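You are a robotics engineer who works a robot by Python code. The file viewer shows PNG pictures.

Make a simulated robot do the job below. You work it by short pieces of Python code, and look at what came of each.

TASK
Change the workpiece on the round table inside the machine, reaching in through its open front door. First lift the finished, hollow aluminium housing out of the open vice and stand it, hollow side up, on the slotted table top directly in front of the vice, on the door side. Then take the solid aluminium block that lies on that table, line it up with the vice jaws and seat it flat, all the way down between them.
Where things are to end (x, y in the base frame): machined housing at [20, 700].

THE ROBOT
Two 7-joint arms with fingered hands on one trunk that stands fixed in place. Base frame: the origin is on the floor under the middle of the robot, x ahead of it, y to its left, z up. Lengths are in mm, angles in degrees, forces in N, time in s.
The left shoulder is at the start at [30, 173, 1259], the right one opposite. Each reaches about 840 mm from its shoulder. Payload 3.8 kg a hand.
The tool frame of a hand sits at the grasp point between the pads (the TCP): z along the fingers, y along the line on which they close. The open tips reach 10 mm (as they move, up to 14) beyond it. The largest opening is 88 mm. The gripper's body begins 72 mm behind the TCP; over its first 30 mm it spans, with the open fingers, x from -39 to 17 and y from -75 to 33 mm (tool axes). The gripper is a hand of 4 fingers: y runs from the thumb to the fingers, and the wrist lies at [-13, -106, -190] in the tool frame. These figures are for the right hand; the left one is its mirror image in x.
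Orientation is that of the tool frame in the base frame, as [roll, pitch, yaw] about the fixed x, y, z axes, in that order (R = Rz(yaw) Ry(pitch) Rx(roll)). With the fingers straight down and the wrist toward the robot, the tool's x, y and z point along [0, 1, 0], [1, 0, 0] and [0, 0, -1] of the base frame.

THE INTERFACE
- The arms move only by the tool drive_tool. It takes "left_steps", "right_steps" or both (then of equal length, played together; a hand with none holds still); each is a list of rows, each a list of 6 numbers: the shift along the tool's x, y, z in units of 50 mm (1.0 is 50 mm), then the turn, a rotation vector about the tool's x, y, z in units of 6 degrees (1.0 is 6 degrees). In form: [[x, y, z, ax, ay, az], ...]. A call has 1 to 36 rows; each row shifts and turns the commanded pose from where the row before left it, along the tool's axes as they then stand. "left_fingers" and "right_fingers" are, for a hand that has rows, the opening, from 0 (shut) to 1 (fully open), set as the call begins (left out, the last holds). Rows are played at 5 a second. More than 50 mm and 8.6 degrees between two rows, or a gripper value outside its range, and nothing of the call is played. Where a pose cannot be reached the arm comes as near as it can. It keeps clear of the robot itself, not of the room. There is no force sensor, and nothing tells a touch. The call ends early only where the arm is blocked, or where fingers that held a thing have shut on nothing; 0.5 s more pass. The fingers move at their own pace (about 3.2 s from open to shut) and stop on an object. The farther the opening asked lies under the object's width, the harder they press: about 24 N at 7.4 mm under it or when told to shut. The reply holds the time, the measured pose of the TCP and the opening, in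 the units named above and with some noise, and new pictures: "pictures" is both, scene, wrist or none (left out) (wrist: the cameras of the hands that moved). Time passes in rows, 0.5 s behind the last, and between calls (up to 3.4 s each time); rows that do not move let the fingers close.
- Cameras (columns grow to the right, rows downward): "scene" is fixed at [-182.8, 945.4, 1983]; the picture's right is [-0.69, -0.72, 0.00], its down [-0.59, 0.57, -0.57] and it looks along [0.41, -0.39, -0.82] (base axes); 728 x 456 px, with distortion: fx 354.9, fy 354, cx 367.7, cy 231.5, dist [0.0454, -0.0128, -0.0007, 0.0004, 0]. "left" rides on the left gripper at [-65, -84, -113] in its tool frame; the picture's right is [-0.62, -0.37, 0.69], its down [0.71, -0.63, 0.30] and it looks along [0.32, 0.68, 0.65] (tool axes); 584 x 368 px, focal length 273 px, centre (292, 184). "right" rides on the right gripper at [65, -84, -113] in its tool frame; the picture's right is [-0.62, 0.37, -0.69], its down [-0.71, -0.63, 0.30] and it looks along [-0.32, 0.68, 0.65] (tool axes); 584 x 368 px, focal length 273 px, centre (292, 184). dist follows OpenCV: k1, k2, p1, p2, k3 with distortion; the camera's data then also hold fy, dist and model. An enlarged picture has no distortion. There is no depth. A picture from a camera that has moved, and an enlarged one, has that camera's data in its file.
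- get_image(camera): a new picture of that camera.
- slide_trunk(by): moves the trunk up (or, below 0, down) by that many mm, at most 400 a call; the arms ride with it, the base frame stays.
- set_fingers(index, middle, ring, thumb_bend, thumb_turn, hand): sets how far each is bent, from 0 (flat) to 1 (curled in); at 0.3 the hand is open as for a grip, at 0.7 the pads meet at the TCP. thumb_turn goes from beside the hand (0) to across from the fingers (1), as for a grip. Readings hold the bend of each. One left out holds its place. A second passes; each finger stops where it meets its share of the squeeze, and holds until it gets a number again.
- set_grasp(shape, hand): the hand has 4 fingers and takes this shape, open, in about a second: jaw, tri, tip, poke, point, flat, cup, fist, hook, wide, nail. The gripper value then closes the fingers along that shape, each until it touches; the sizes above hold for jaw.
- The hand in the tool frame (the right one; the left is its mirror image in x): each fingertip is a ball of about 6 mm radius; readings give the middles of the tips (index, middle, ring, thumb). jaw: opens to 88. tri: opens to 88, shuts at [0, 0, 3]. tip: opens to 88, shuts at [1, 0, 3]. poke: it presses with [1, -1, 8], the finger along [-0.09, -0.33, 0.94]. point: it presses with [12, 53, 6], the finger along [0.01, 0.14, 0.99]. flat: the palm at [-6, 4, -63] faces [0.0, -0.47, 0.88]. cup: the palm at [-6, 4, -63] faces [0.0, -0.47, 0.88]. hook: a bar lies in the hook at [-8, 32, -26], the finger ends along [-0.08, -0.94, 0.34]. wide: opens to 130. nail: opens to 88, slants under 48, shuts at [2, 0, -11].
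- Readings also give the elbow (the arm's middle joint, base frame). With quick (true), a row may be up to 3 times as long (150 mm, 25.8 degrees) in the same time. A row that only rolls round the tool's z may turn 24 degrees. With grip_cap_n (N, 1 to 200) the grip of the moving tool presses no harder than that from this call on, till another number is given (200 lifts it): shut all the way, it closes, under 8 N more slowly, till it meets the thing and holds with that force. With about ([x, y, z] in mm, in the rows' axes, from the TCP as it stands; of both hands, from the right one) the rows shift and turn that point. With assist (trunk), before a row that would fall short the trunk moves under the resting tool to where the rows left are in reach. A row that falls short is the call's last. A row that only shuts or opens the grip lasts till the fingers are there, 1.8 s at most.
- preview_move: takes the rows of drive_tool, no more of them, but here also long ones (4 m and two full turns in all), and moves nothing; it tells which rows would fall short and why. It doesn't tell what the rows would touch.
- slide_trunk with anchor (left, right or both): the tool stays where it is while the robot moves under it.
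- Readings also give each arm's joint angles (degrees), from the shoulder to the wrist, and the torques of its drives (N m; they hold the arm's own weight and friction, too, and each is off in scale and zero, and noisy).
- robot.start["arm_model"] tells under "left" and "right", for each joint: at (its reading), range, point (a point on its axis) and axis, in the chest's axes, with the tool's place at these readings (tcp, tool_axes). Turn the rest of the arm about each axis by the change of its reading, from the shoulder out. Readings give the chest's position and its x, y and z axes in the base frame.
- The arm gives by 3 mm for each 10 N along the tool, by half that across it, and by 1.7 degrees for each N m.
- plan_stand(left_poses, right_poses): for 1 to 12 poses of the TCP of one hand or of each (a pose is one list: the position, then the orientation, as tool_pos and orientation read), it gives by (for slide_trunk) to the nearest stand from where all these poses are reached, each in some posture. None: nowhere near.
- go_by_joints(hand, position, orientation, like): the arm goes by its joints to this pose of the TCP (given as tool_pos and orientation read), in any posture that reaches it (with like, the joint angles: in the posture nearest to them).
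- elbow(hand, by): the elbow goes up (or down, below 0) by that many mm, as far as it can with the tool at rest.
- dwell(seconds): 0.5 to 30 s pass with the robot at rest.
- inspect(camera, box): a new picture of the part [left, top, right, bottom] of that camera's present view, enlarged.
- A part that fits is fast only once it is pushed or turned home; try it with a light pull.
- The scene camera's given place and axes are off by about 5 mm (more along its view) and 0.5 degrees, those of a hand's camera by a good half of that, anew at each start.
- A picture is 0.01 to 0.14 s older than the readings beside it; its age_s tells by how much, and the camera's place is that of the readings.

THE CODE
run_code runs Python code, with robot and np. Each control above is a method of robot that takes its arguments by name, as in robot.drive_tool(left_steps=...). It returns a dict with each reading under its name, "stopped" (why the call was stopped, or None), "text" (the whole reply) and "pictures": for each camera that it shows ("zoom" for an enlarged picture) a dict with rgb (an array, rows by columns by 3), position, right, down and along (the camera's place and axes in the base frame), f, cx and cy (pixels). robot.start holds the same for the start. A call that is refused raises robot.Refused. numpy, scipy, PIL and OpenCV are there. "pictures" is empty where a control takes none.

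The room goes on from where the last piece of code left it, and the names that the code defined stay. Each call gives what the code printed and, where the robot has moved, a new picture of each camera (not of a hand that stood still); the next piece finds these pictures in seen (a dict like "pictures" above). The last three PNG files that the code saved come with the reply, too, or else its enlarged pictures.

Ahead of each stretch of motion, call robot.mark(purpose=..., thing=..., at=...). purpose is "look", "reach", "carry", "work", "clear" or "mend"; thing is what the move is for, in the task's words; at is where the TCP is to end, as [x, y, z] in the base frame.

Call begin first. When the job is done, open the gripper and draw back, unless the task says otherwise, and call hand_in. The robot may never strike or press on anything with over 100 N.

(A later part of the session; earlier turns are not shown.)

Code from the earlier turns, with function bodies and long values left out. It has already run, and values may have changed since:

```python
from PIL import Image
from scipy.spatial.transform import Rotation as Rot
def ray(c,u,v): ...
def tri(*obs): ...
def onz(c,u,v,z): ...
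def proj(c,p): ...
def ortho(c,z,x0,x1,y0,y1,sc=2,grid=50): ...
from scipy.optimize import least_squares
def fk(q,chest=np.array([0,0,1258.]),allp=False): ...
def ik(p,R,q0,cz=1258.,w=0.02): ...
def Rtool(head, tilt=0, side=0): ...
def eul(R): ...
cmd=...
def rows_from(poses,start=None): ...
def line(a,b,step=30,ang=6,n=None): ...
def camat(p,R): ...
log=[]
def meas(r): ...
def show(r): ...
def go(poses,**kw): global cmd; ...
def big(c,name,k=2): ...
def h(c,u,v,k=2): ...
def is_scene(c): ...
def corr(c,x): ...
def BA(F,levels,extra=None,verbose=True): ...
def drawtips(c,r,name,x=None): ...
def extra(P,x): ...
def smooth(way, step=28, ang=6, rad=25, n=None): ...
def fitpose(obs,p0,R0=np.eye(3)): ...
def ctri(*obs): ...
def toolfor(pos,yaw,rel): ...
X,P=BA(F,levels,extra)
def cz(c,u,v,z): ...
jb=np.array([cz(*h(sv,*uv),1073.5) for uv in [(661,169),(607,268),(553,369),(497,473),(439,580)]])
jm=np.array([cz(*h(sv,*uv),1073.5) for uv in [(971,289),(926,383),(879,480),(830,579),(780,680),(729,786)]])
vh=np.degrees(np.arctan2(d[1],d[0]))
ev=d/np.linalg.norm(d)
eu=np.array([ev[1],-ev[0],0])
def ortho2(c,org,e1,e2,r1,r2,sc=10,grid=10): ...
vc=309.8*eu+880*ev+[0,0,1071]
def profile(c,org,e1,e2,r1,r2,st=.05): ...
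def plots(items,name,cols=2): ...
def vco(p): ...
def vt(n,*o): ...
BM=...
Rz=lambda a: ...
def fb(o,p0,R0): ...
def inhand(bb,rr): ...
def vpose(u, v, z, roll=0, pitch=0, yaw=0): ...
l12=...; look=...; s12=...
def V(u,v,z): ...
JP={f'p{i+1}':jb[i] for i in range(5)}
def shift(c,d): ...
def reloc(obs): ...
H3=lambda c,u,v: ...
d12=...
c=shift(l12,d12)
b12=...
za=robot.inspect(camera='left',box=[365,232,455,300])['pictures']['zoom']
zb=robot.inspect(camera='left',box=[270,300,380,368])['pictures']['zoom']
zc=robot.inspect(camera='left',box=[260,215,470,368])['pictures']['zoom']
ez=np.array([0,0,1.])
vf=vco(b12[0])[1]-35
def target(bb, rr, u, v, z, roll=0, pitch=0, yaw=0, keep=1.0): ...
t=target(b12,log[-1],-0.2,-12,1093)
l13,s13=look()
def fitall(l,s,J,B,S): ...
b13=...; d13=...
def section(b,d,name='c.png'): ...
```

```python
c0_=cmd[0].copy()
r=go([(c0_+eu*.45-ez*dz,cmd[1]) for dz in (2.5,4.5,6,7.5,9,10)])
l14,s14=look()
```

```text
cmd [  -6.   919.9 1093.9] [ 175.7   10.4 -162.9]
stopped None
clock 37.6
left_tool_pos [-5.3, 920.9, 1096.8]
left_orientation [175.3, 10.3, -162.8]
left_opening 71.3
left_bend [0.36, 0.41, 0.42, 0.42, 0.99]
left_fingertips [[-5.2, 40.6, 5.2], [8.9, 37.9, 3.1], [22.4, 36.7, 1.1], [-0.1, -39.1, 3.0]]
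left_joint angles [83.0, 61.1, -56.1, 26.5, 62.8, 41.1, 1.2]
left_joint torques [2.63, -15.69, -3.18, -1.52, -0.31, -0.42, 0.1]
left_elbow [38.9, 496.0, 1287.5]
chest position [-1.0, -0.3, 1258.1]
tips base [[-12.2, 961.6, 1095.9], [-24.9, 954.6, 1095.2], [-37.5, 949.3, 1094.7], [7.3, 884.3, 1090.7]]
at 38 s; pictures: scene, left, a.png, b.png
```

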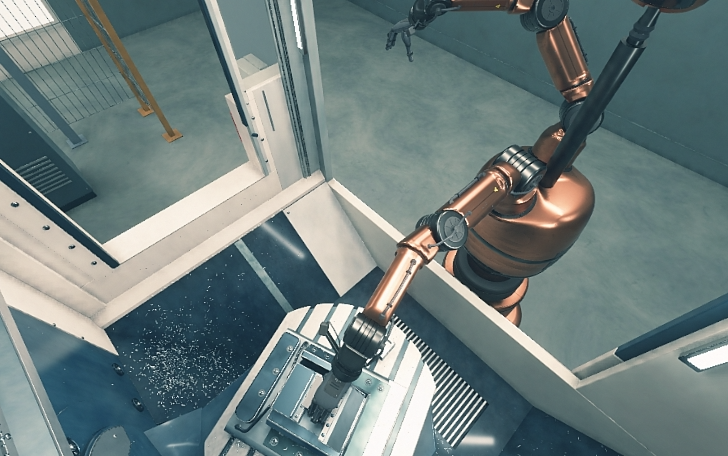

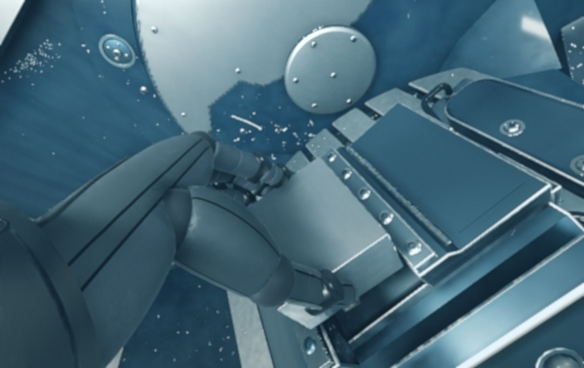

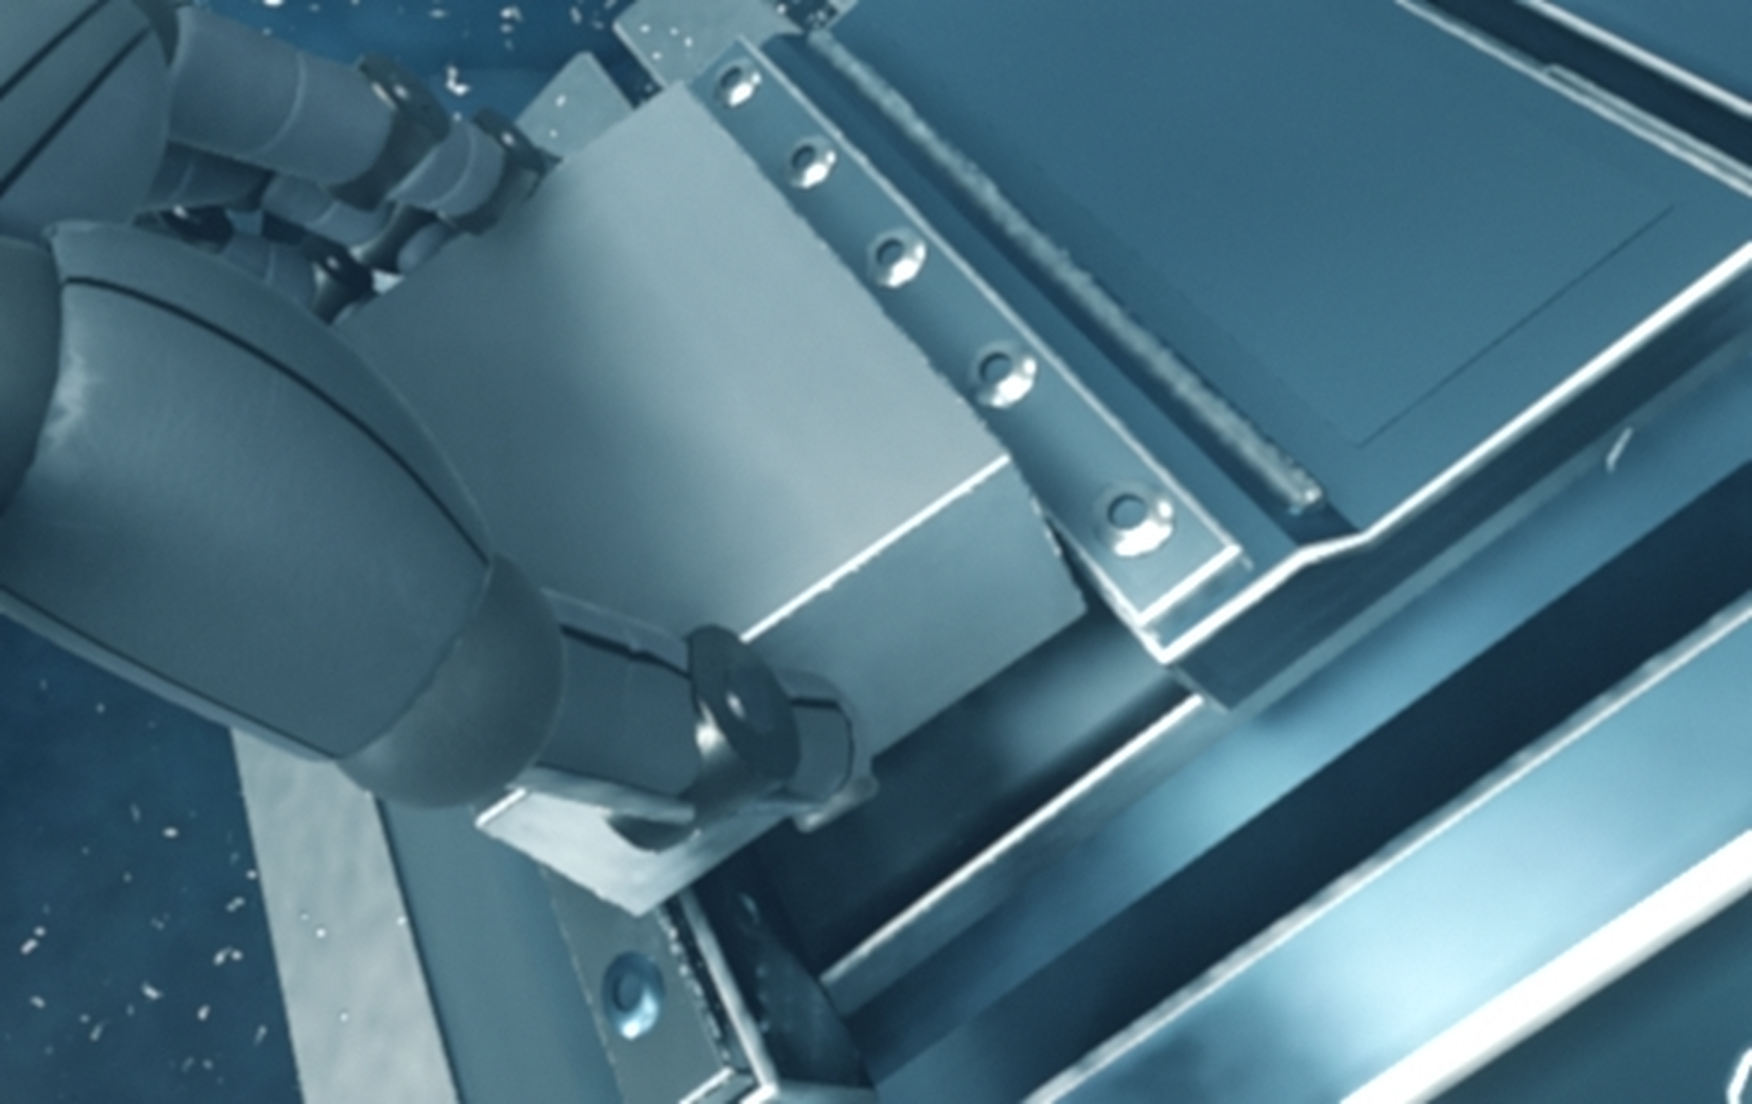

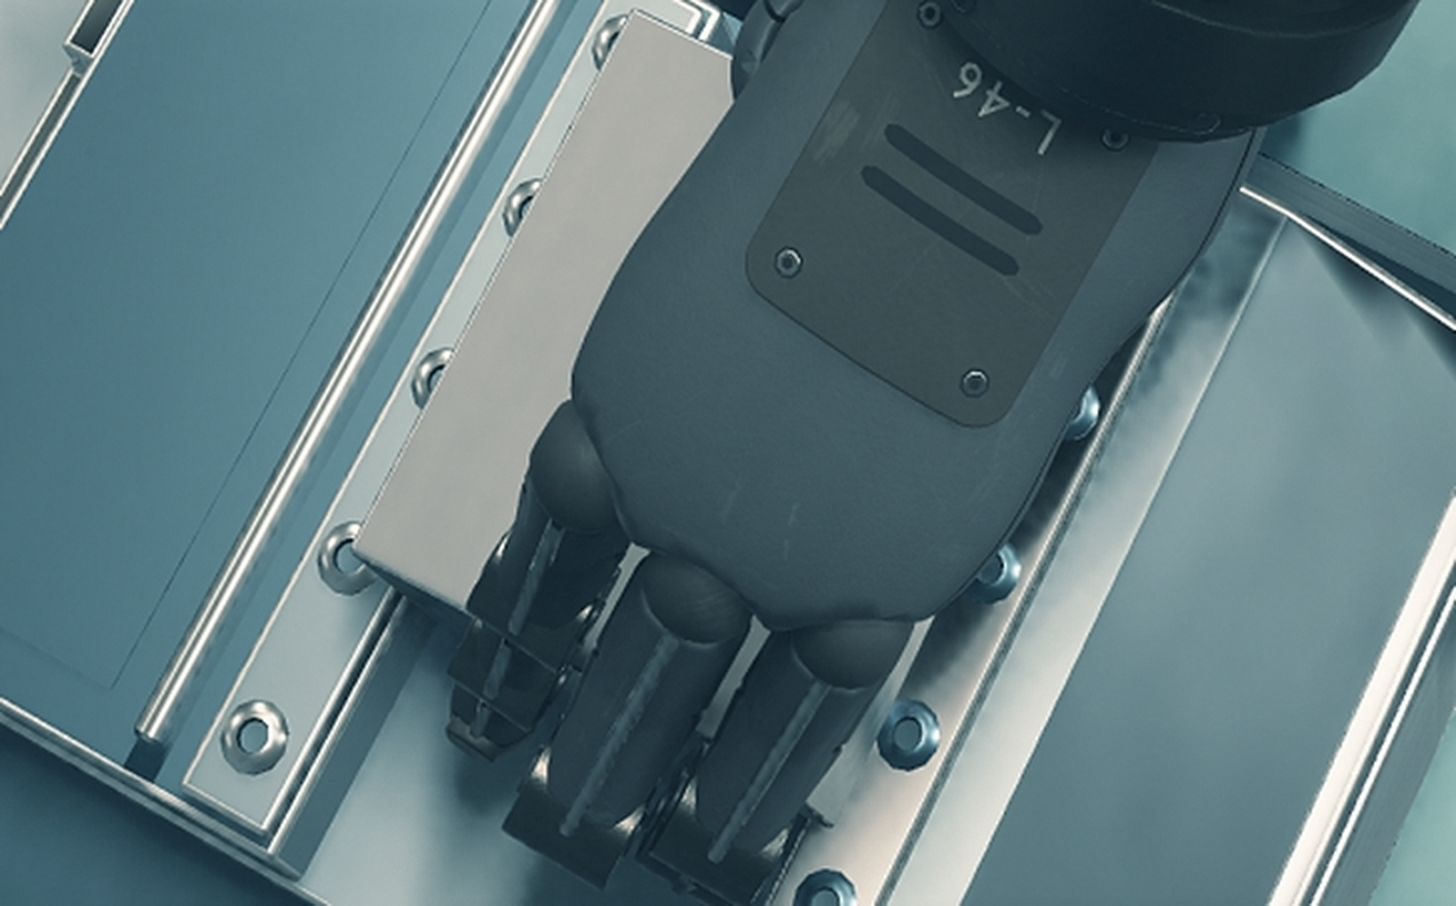

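```python
b14,d14=fitall(l14,s14,{'p1':(1126,513),'p2':(995,367),'p3':(890,253),'p4':(806,160),'p5':(733,82),'m1':(625,991),'sc':(1140,621),'sc2':(1236,549),'st':(1163,660),'in':(1303,556)},
 {'A':(679,82),'B':(1008,456),'C':(477,824),'Bb':(1087,612),'Cb':(639,917)},{'A':(351,547),'B':(633,10)})
section(b14,d14)
```

```text
reloc [ 1.15 -0.19  0.68  0.4  -0.2   0.03] [-0.1 -0.3  0.1 -0.4  0.1 -0.5 -0.6 -1.1 -0.2 -1.7  2.7  0.7 -0.7  0.6
 -1.4  0.3  0.5  0.8 -0.4  0.5]
fit [  -8.   921.5 1086.1] [-0.2  9.3 20.8] [ 0.4 -0.7  0.9  0.2 -0.7  0.6  0.7 -0.5 -0.4 -0.1 -0.4  1.7  0.8 -0.9]
block [-5.0000e-01 -1.1900e+01  1.0861e+03] pitch,roll,yaw [-0.17  9.29  0.65]
tips in block [[8.6, 38.9, 11.4], [-5.5, 37.0, 8.4], [-18.9, 36.5, 5.7], [0.4, -40.2, 4.6]] [174.5  19.6 176.2]
{'Ab': [25.6, 23.1, 1063.7], 'Bb': [26.4, -46.4, 1063.9], 'Cb': [-32.3, -47.1, 1073.5], 'Db': [-33.2, 22.4, 1073.3]}
at 38 s; pictures: c.png
```

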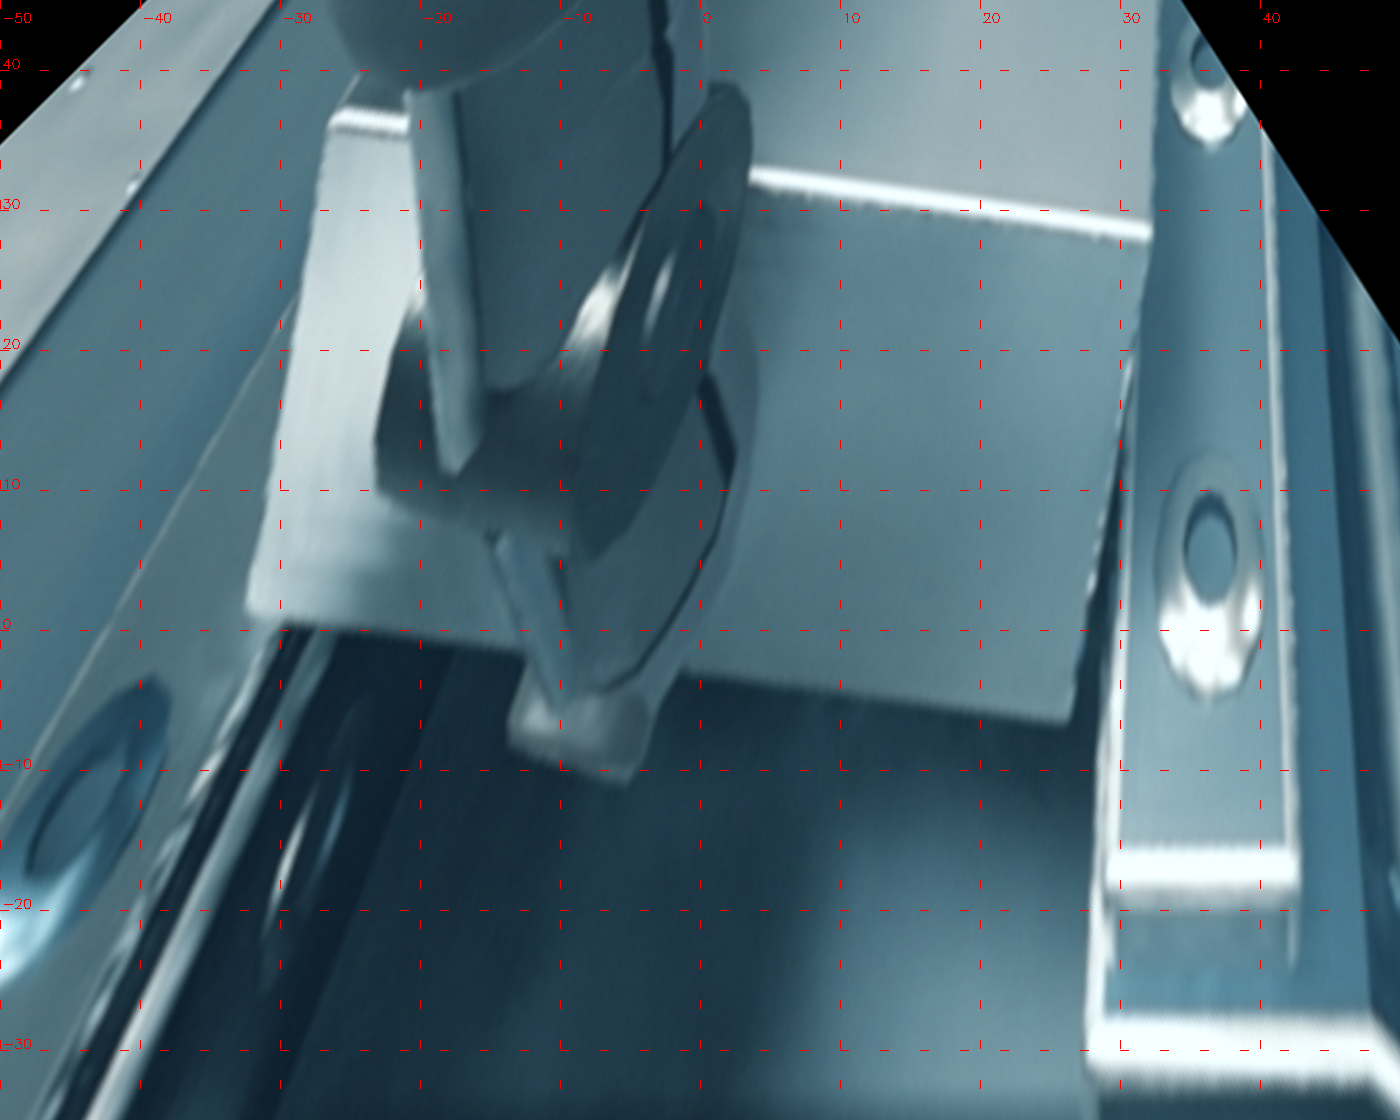

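```python
def force(r,ref):
    q=np.array(r['left_joint angles']);p0,R0=fk(q);J=np.zeros((3,7))
    for i in range(7):
        dq=q.copy();dq[i]+=.01;J[:,i]=(fk(dq)[0]-p0)/np.radians(.01)/1000
    dt=np.array(r['left_joint torques'])-np.array(ref['left_joint torques']);w=np.array([1,1,1.5,1.5,4,4,4])
    f=np.linalg.lstsq(J.T*w[:,None],-dt*w,rcond=None)[0];print('ext force u,v,z',np.array([f@eu,f@ev,f[2]]).round(1))
ref=log[-2];force(log[-1],ref)
robot.mark(purpose='work',thing='solid aluminium block',at=vpose(0,-12,1062)[0].round().tolist())
t=(cmd[0]+eu*4.5+ez*1.5,Rz(-.5)@cmd[1])
r=go(line(cmd,t,n=4));force(r,ref)
l15,s15=look()
```

```text
ext force u,v,z [ 3.  -1.   6.5]
cmd [  -1.8  921.5 1095.4] [ 175.7   10.4 -163.4]
stopped None
clock 38.7
left_tool_pos [-2.5, 921.3, 1097.6]
left_orientation [175.6, 10.1, -163.3]
left_opening 71.3
left_bend [0.36, 0.41, 0.42, 0.42, 0.99]
left_fingertips [[-5.2, 40.6, 5.2], [10.3, 37.7, 4.2], [22.4, 36.7, 1.1], [-0.1, -39.1, 3.0]]
left_joint angles [84.0, 62.1, -56.4, 23.4, 62.3, 42.5, 3.0]
left_joint torques [0.08, -18.21, -2.31, -4.0, 0.37, -0.64, 0.22]
left_elbow [32.7, 496.3, 1283.1]
chest position [0.5, 1.3, 1258.7]
tips base [[-9.0, 962.0, 1096.5], [-22.9, 954.8, 1094.5], [-34.5, 950.0, 1095.4], [9.7, 884.5, 1091.7]]
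ext force u,v,z [-0.7 -0.   3. ]
at 39 s; pictures: scene, a.png, b.png
```

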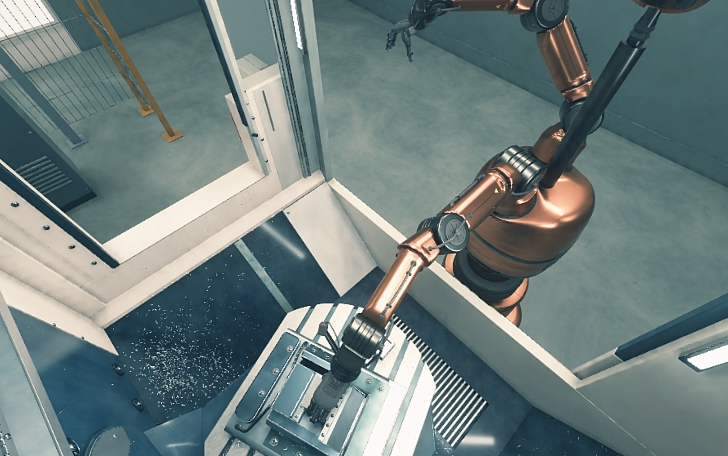

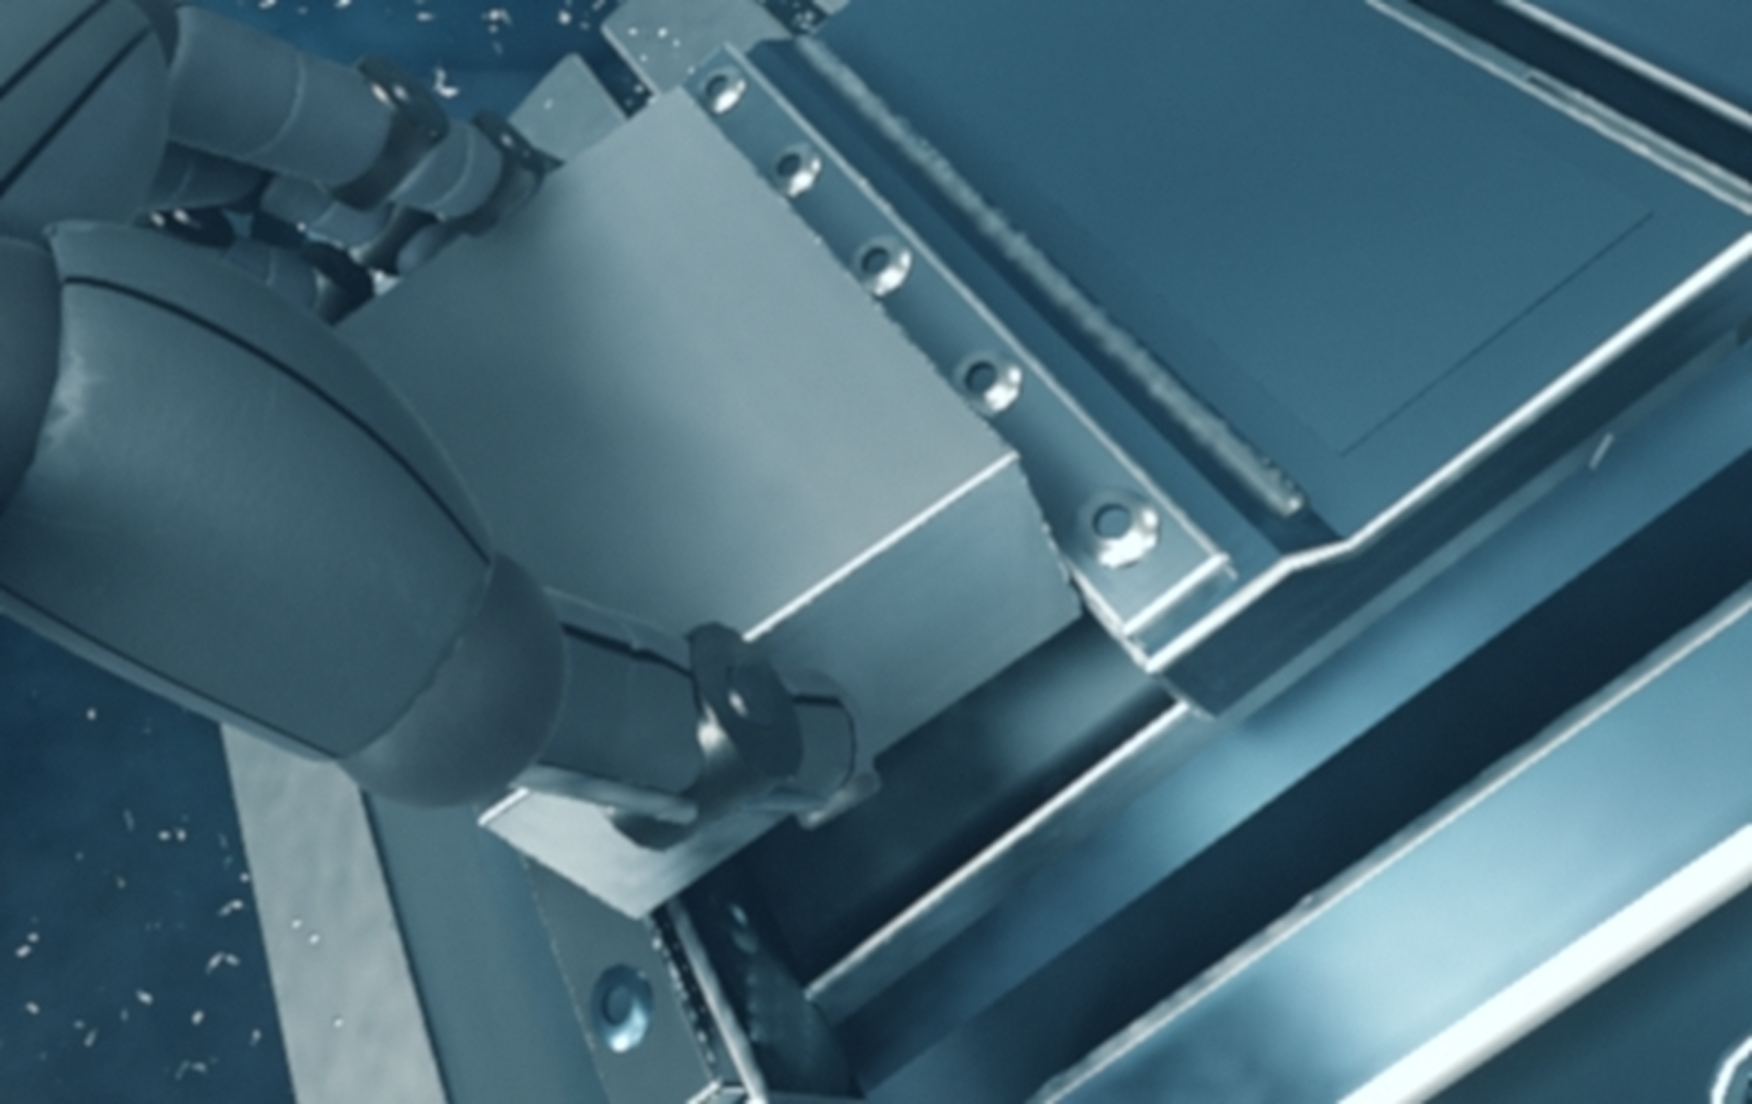

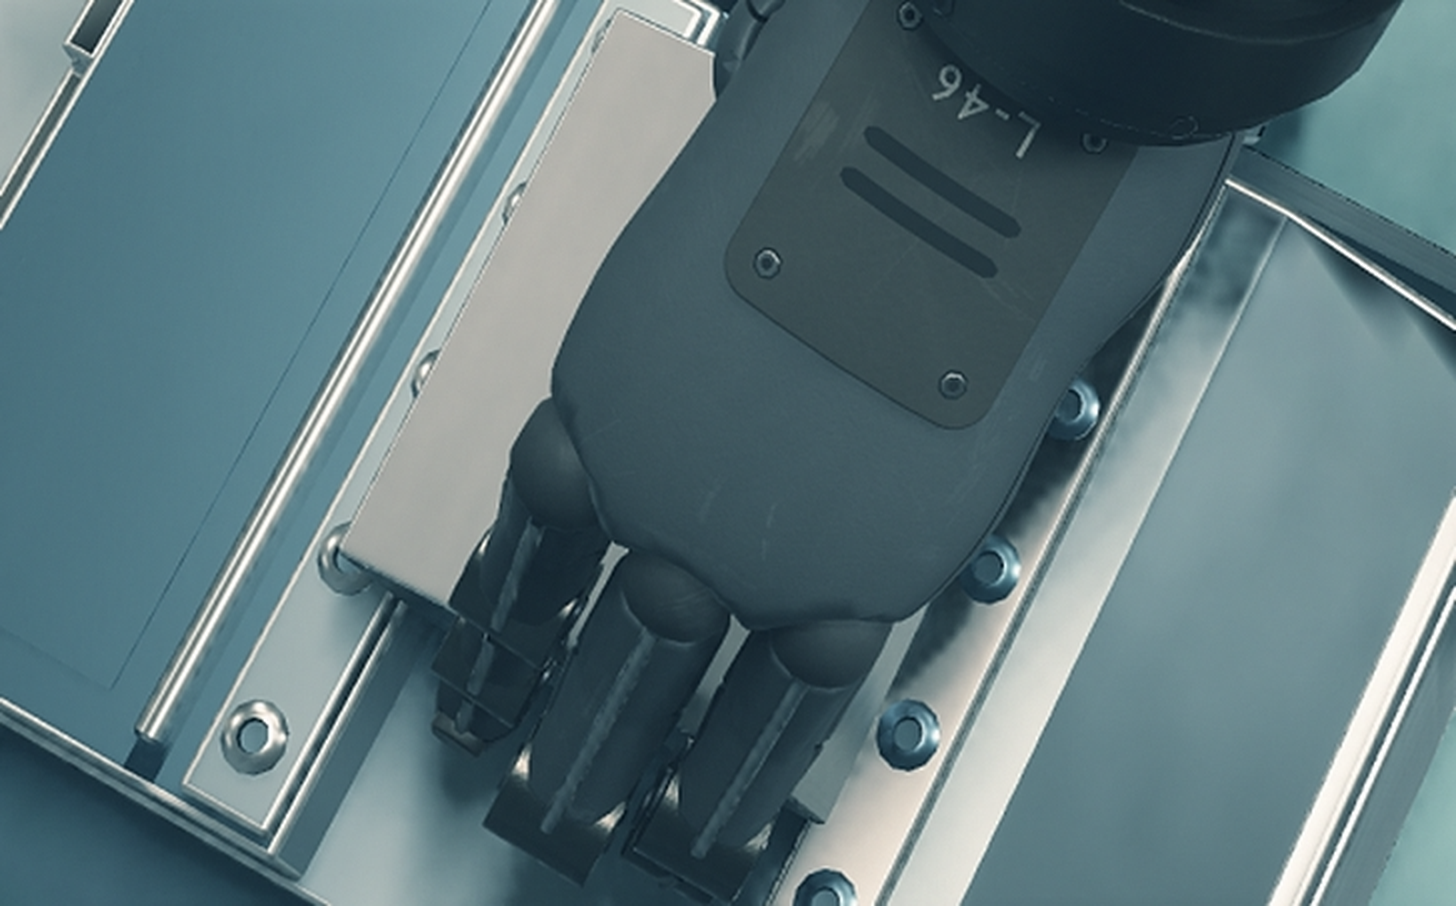

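```python
b15,d15=fitall(l15,s15,{'p1':(1111,521),'p2':(981,375),'p3':(876,260),'p4':(791,166),'p5':(719,88),'m1':(615,1005),'sc':(1125,630),'sc2':(1222,558),'st':(1149,669),'in':(1288,563)},
 {'A':(680,86),'B':(1018,455),'C':(481,824),'Bb':(1084,612),'Cb':(638,920)},{'A':(337,548),'B':(617,8),'Db':(823,824)})
section(b15,d15)
za=robot.inspect(camera='left',box=[365,232,455,300])['pictures']['zoom'];big(za,'a.png')
zb=robot.inspect(camera='left',box=[270,300,380,368])['pictures']['zoom'];big(zb,'b.png')
```

```text
reloc [-0.7  -0.82  1.39  0.4  -0.05  0.08] [ 0.1 -0.1 -0.1 -0.5 -0.2 -0.4 -0.5 -1.  -0.5 -1.8  2.5  0.5 -0.3  0.7
 -1.6  0.2  0.6  0.7 -0.3  0.7]
fit [  -6.5  922.4 1085.3] [-0.2 11.  21.1] [ 0.1 -0.8  0.3 -0.1  0.1  0.2  1.  -0.  -0.6 -0.1  0.   0.8  0.6 -0.6
  0.2  0.4]
block [   1.2  -11.6 1085.3] pitch,roll,yaw [-0.23 11.03  1.03]
tips in block [[9.6, 37.8, 13.4], [-5.3, 36.1, 8.5], [-17.8, 35.8, 6.9], [0.2, -41.2, 6.4]] [174.4  21.1 175.2]
{'Ab': [26.4, 23.5, 1062.1], 'Bb': [27.7, -46.0, 1062.4], 'Cb': [-30.7, -47.0, 1073.7], 'Db': [-32.0, 22.5, 1073.5]}
at 39 s; pictures: c.png, a.png, b.png
```

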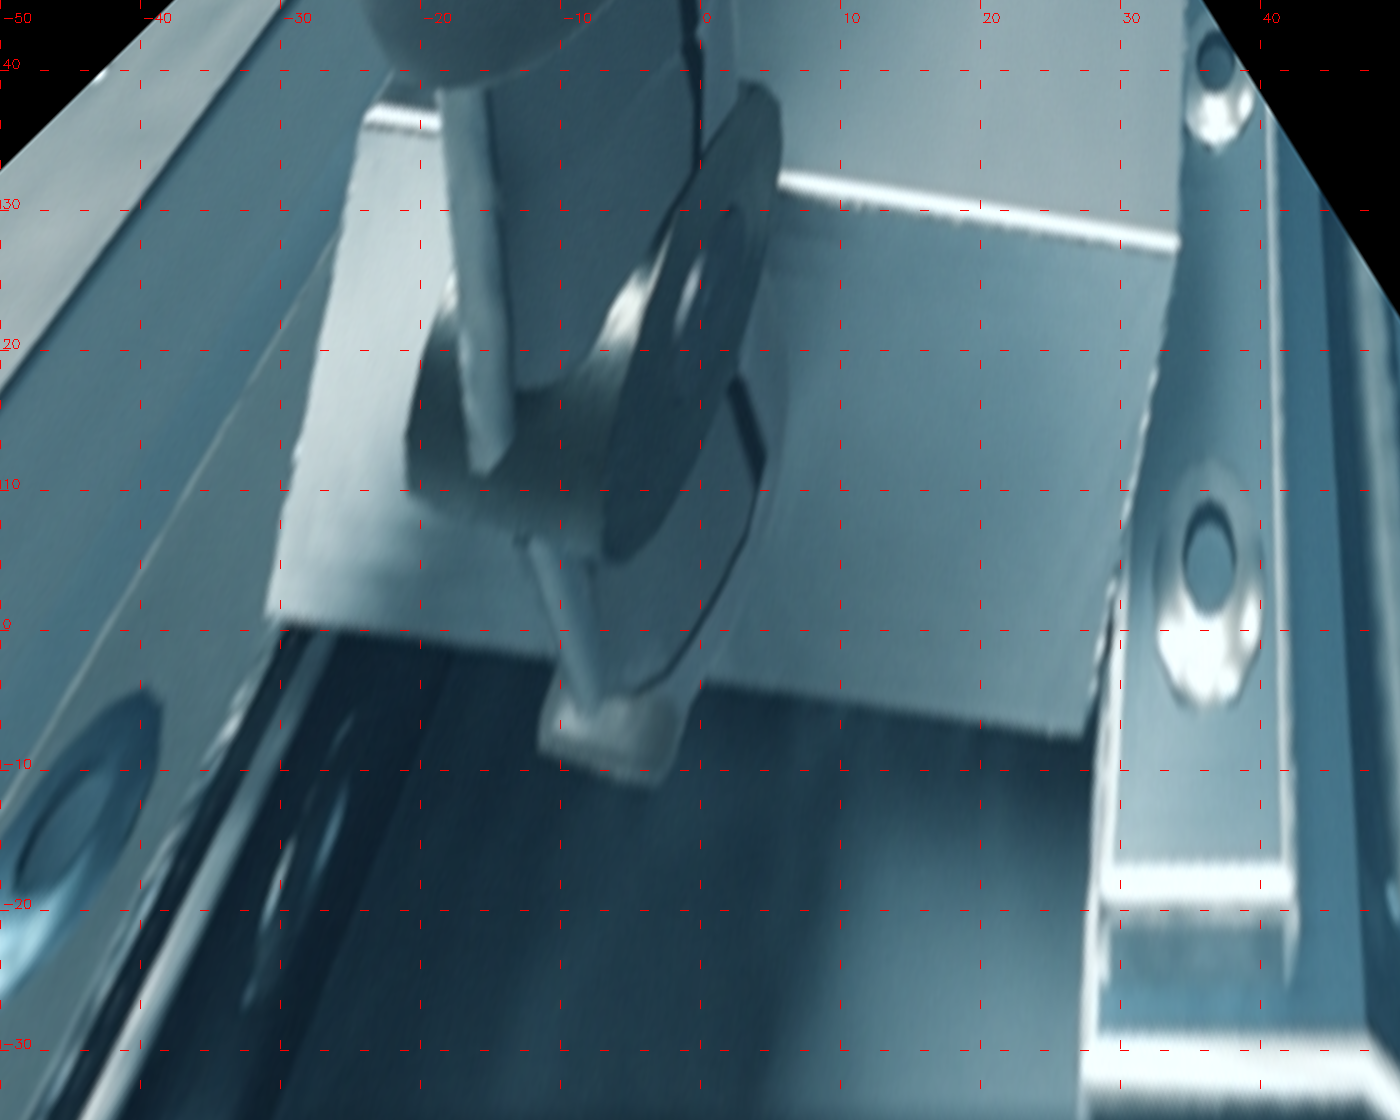

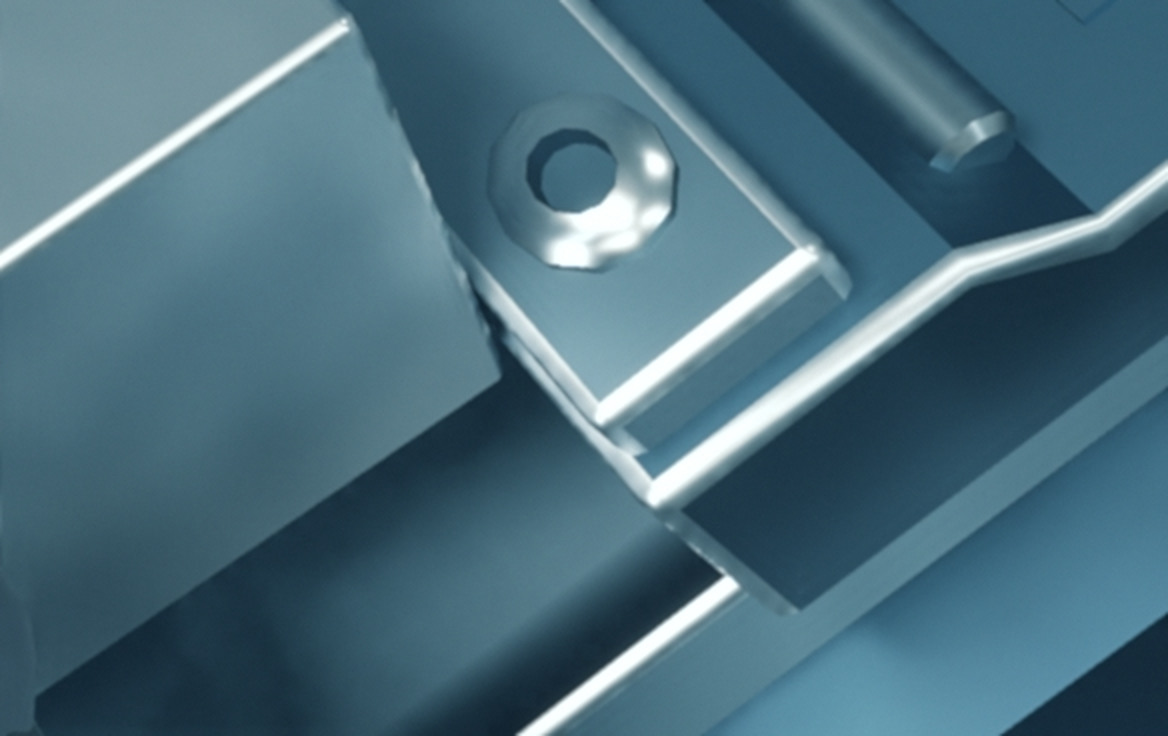

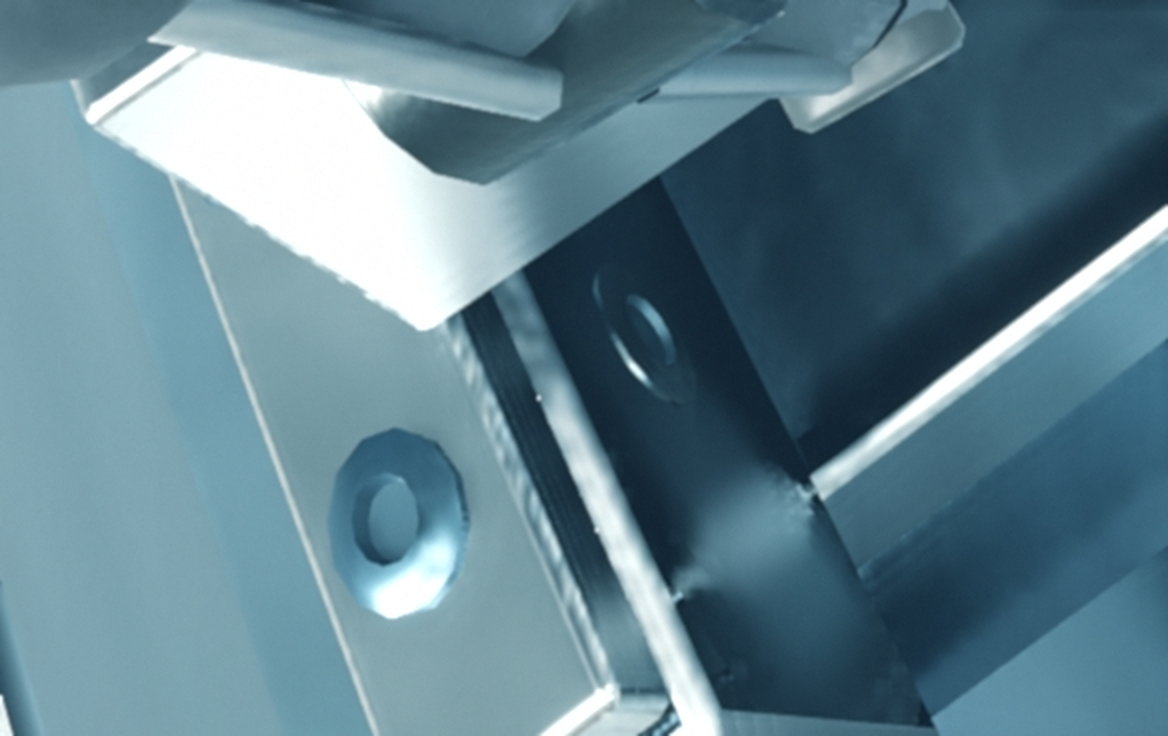

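```python
t=(cmd[0]+eu*2.8-ev*1.0+ez*1.0,Rz(-1.0)@cmd[1])
r=go(line(cmd,t,n=3));force(r,ref)
l16,s16=look()
```

```text
cmd [   1.2  921.5 1096.4] [ 175.7   10.4 -164.4]
stopped None
clock 39.7
left_tool_pos [-1.6, 920.6, 1096.1]
left_orientation [175.5, 10.2, -164.2]
left_opening 70.9
left_bend [0.37, 0.41, 0.42, 0.42, 0.99]
left_fingertips [[-4.5, 39.9, 4.7], [10.3, 37.7, 4.2], [24.1, 36.8, 1.0], [1.4, -39.0, 2.8]]
left_joint angles [84.0, 61.9, -55.8, 23.6, 62.6, 42.2, 1.6]
left_joint torques [-2.96, -19.35, -1.58, -5.5, 0.96, -0.96, 0.28]
left_elbow [32.8, 497.3, 1282.1]
chest position [-0.6, 0.3, 1259.0]
tips base [[-8.0, 960.5, 1095.4], [-21.5, 954.4, 1093.1], [-34.8, 949.4, 1093.7], [8.6, 883.3, 1090.1]]
ext force u,v,z [-4.6 -1.1  2. ]
at 40 s; pictures: scene, a.png, b.png
```

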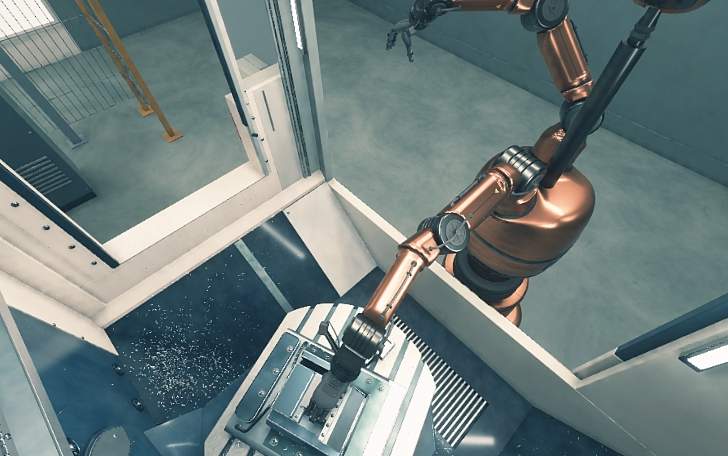

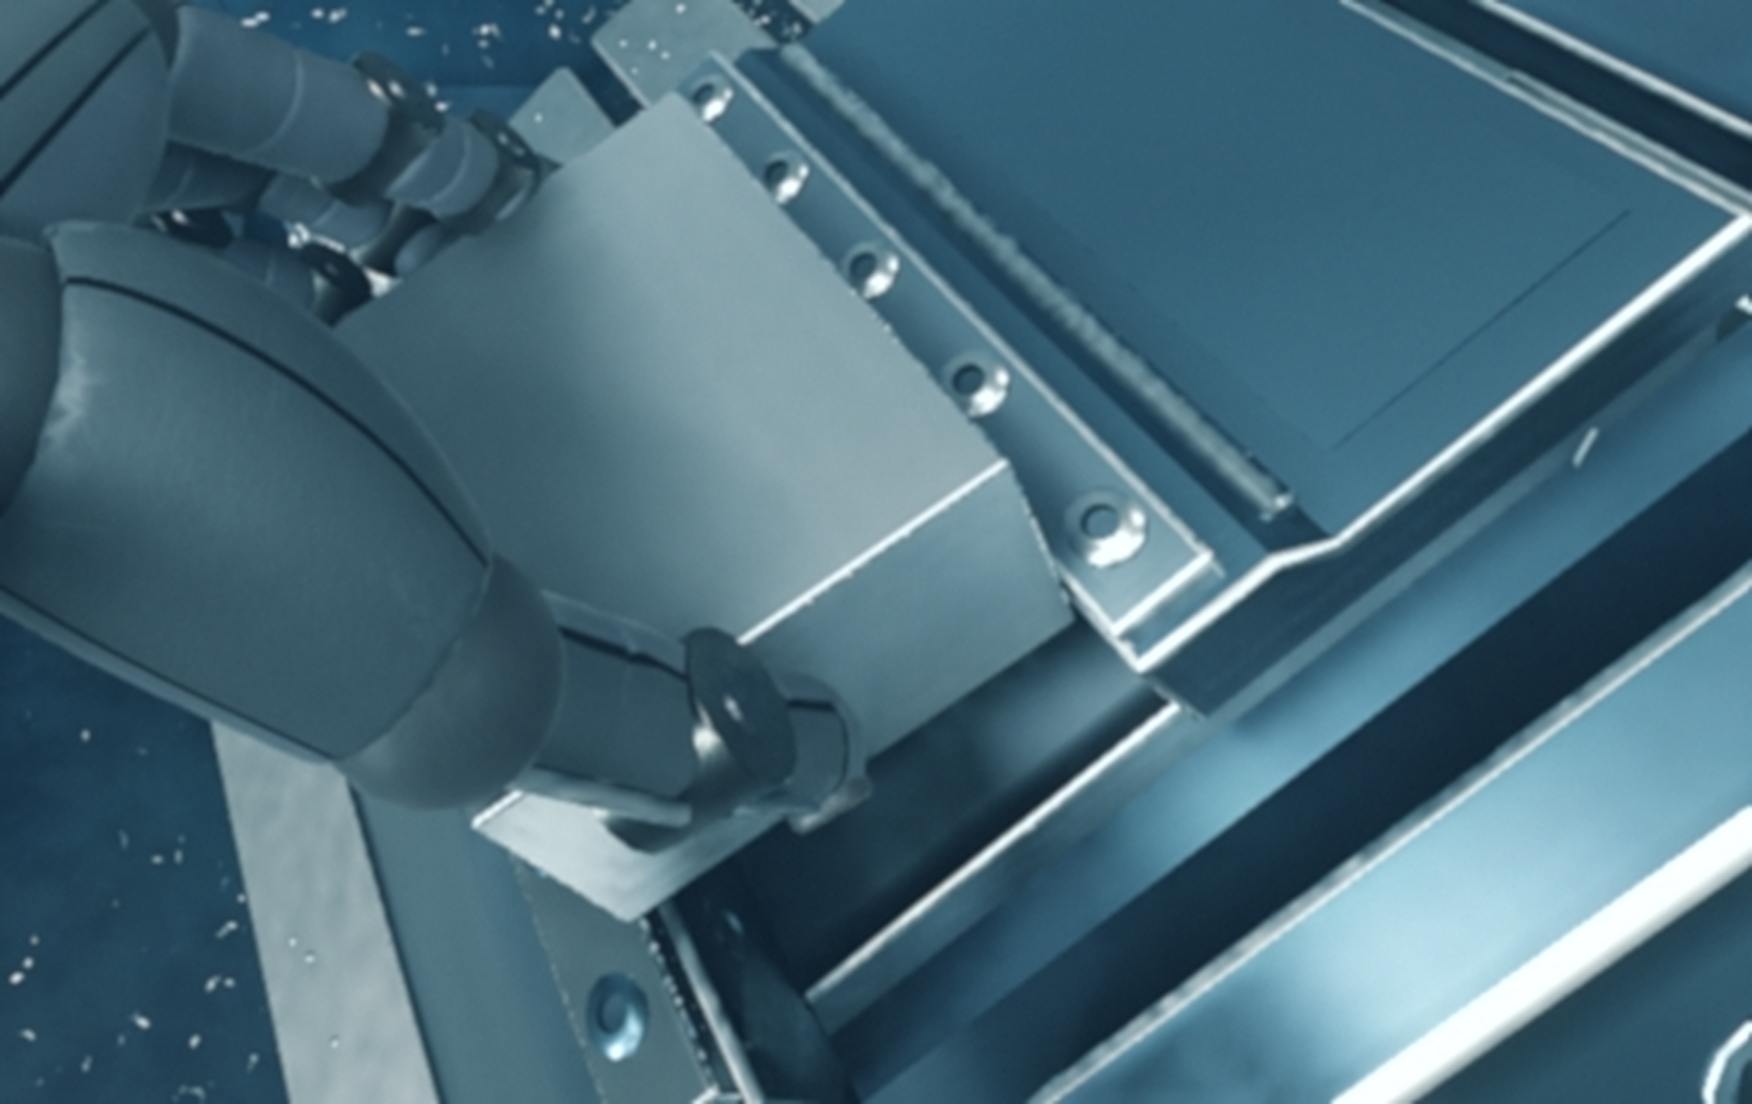

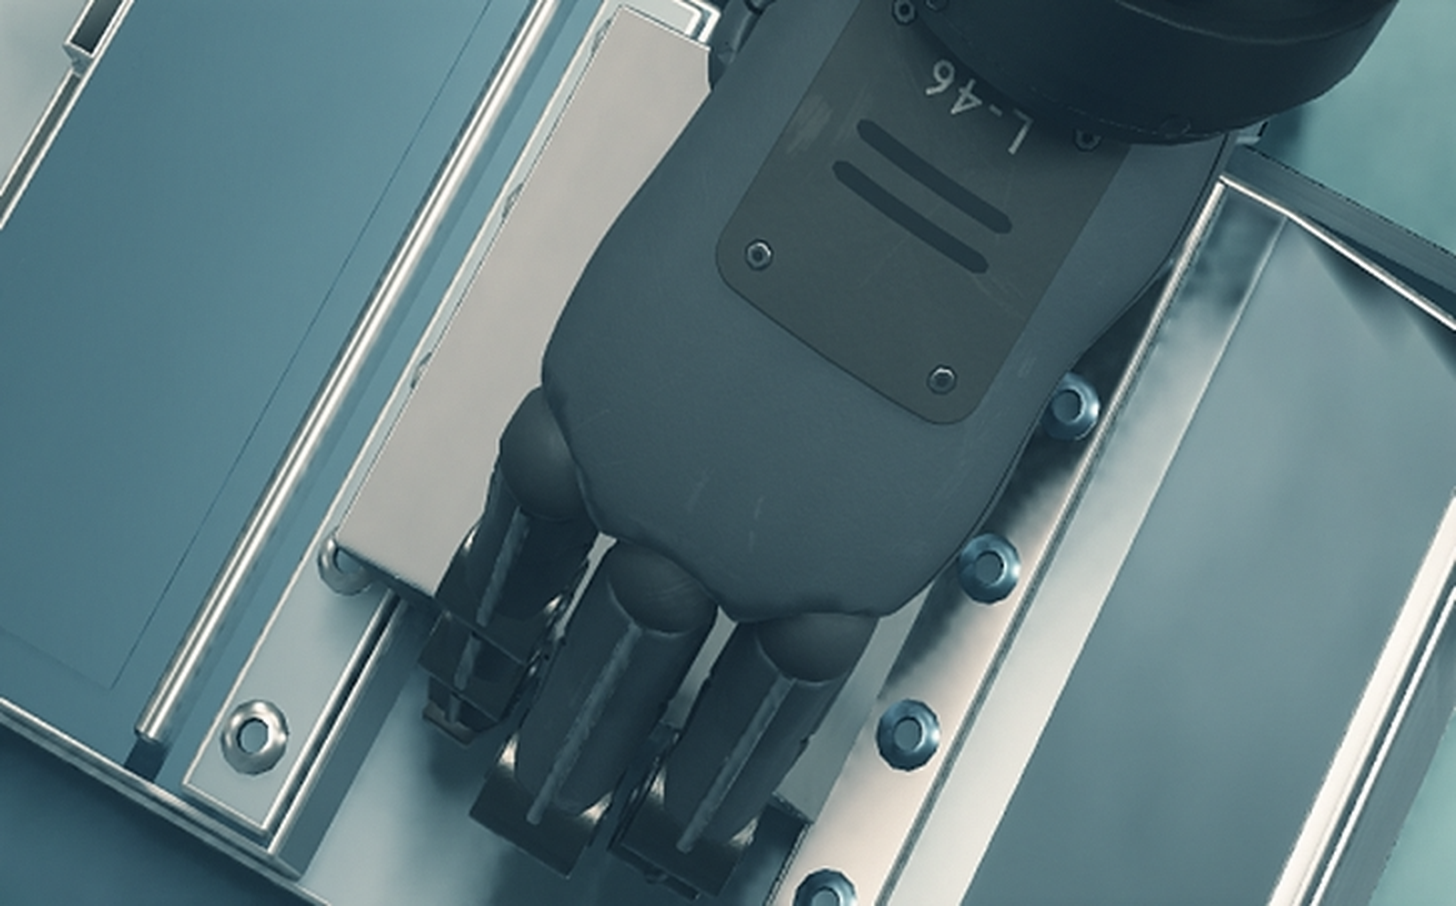

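```python
b16,d16=fitall(l16,s16,{'p1':(1099,521),'p2':(968,377),'p3':(864,266),'p4':(779,173),'p5':(706,96),'m1':(609,1014),'sc':(1114,630),'sc2':(1208,555),'st':(1139,668),'in':(1277,561)},
 {'A':(673,90),'B':(1006,463),'C':(474,826),'Bb':(1074,619),'Cb':(631,923)},{'A':(331,540),'B':(620,4),'Db':(811,824)})
section(b16,d16)
za=robot.inspect(camera='left',box=[365,232,455,300])['pictures']['zoom'];big(za,'a.png')
zb=robot.inspect(camera='left',box=[270,300,380,368])['pictures']['zoom'];big(zb,'b.png')
```

```text
reloc [ 0.24 -0.79  1.85  0.47 -0.09  0.08] [ 0.1 -0.1  0.1 -0.3 -0.4 -0.9 -0.9 -1.2 -0.6 -1.8  2.6  0.4 -0.2  0.5
 -1.   0.6  0.6  0.9 -0.8  0.6]
fit [  -6.   922.6 1085.1] [-0.1 10.9 20.1] [ 0.8 -0.9  1.  -0.8 -0.8  0.8  1.8 -0.8 -0.8 -0.2  0.3  0.4  0.8 -0.2
  0.6  1.1]
block [   1.7  -11.5 1085.1] pitch,roll,yaw [-0.11 10.9  -0.03]
tips in block [[9.0, 36.2, 12.3], [-5.1, 35.1, 7.2], [-19.1, 35.0, 5.2], [-0.7, -42.0, 4.9]] [174.5  21.1 175.4]
{'Ab': [27.6, 23.2, 1062.0], 'Bb': [27.6, -46.3, 1062.1], 'Cb': [-30.8, -46.3, 1073.3], 'Db': [-30.8, 23.2, 1073.2]}
at 40 s; pictures: c.png, a.png, b.png
```

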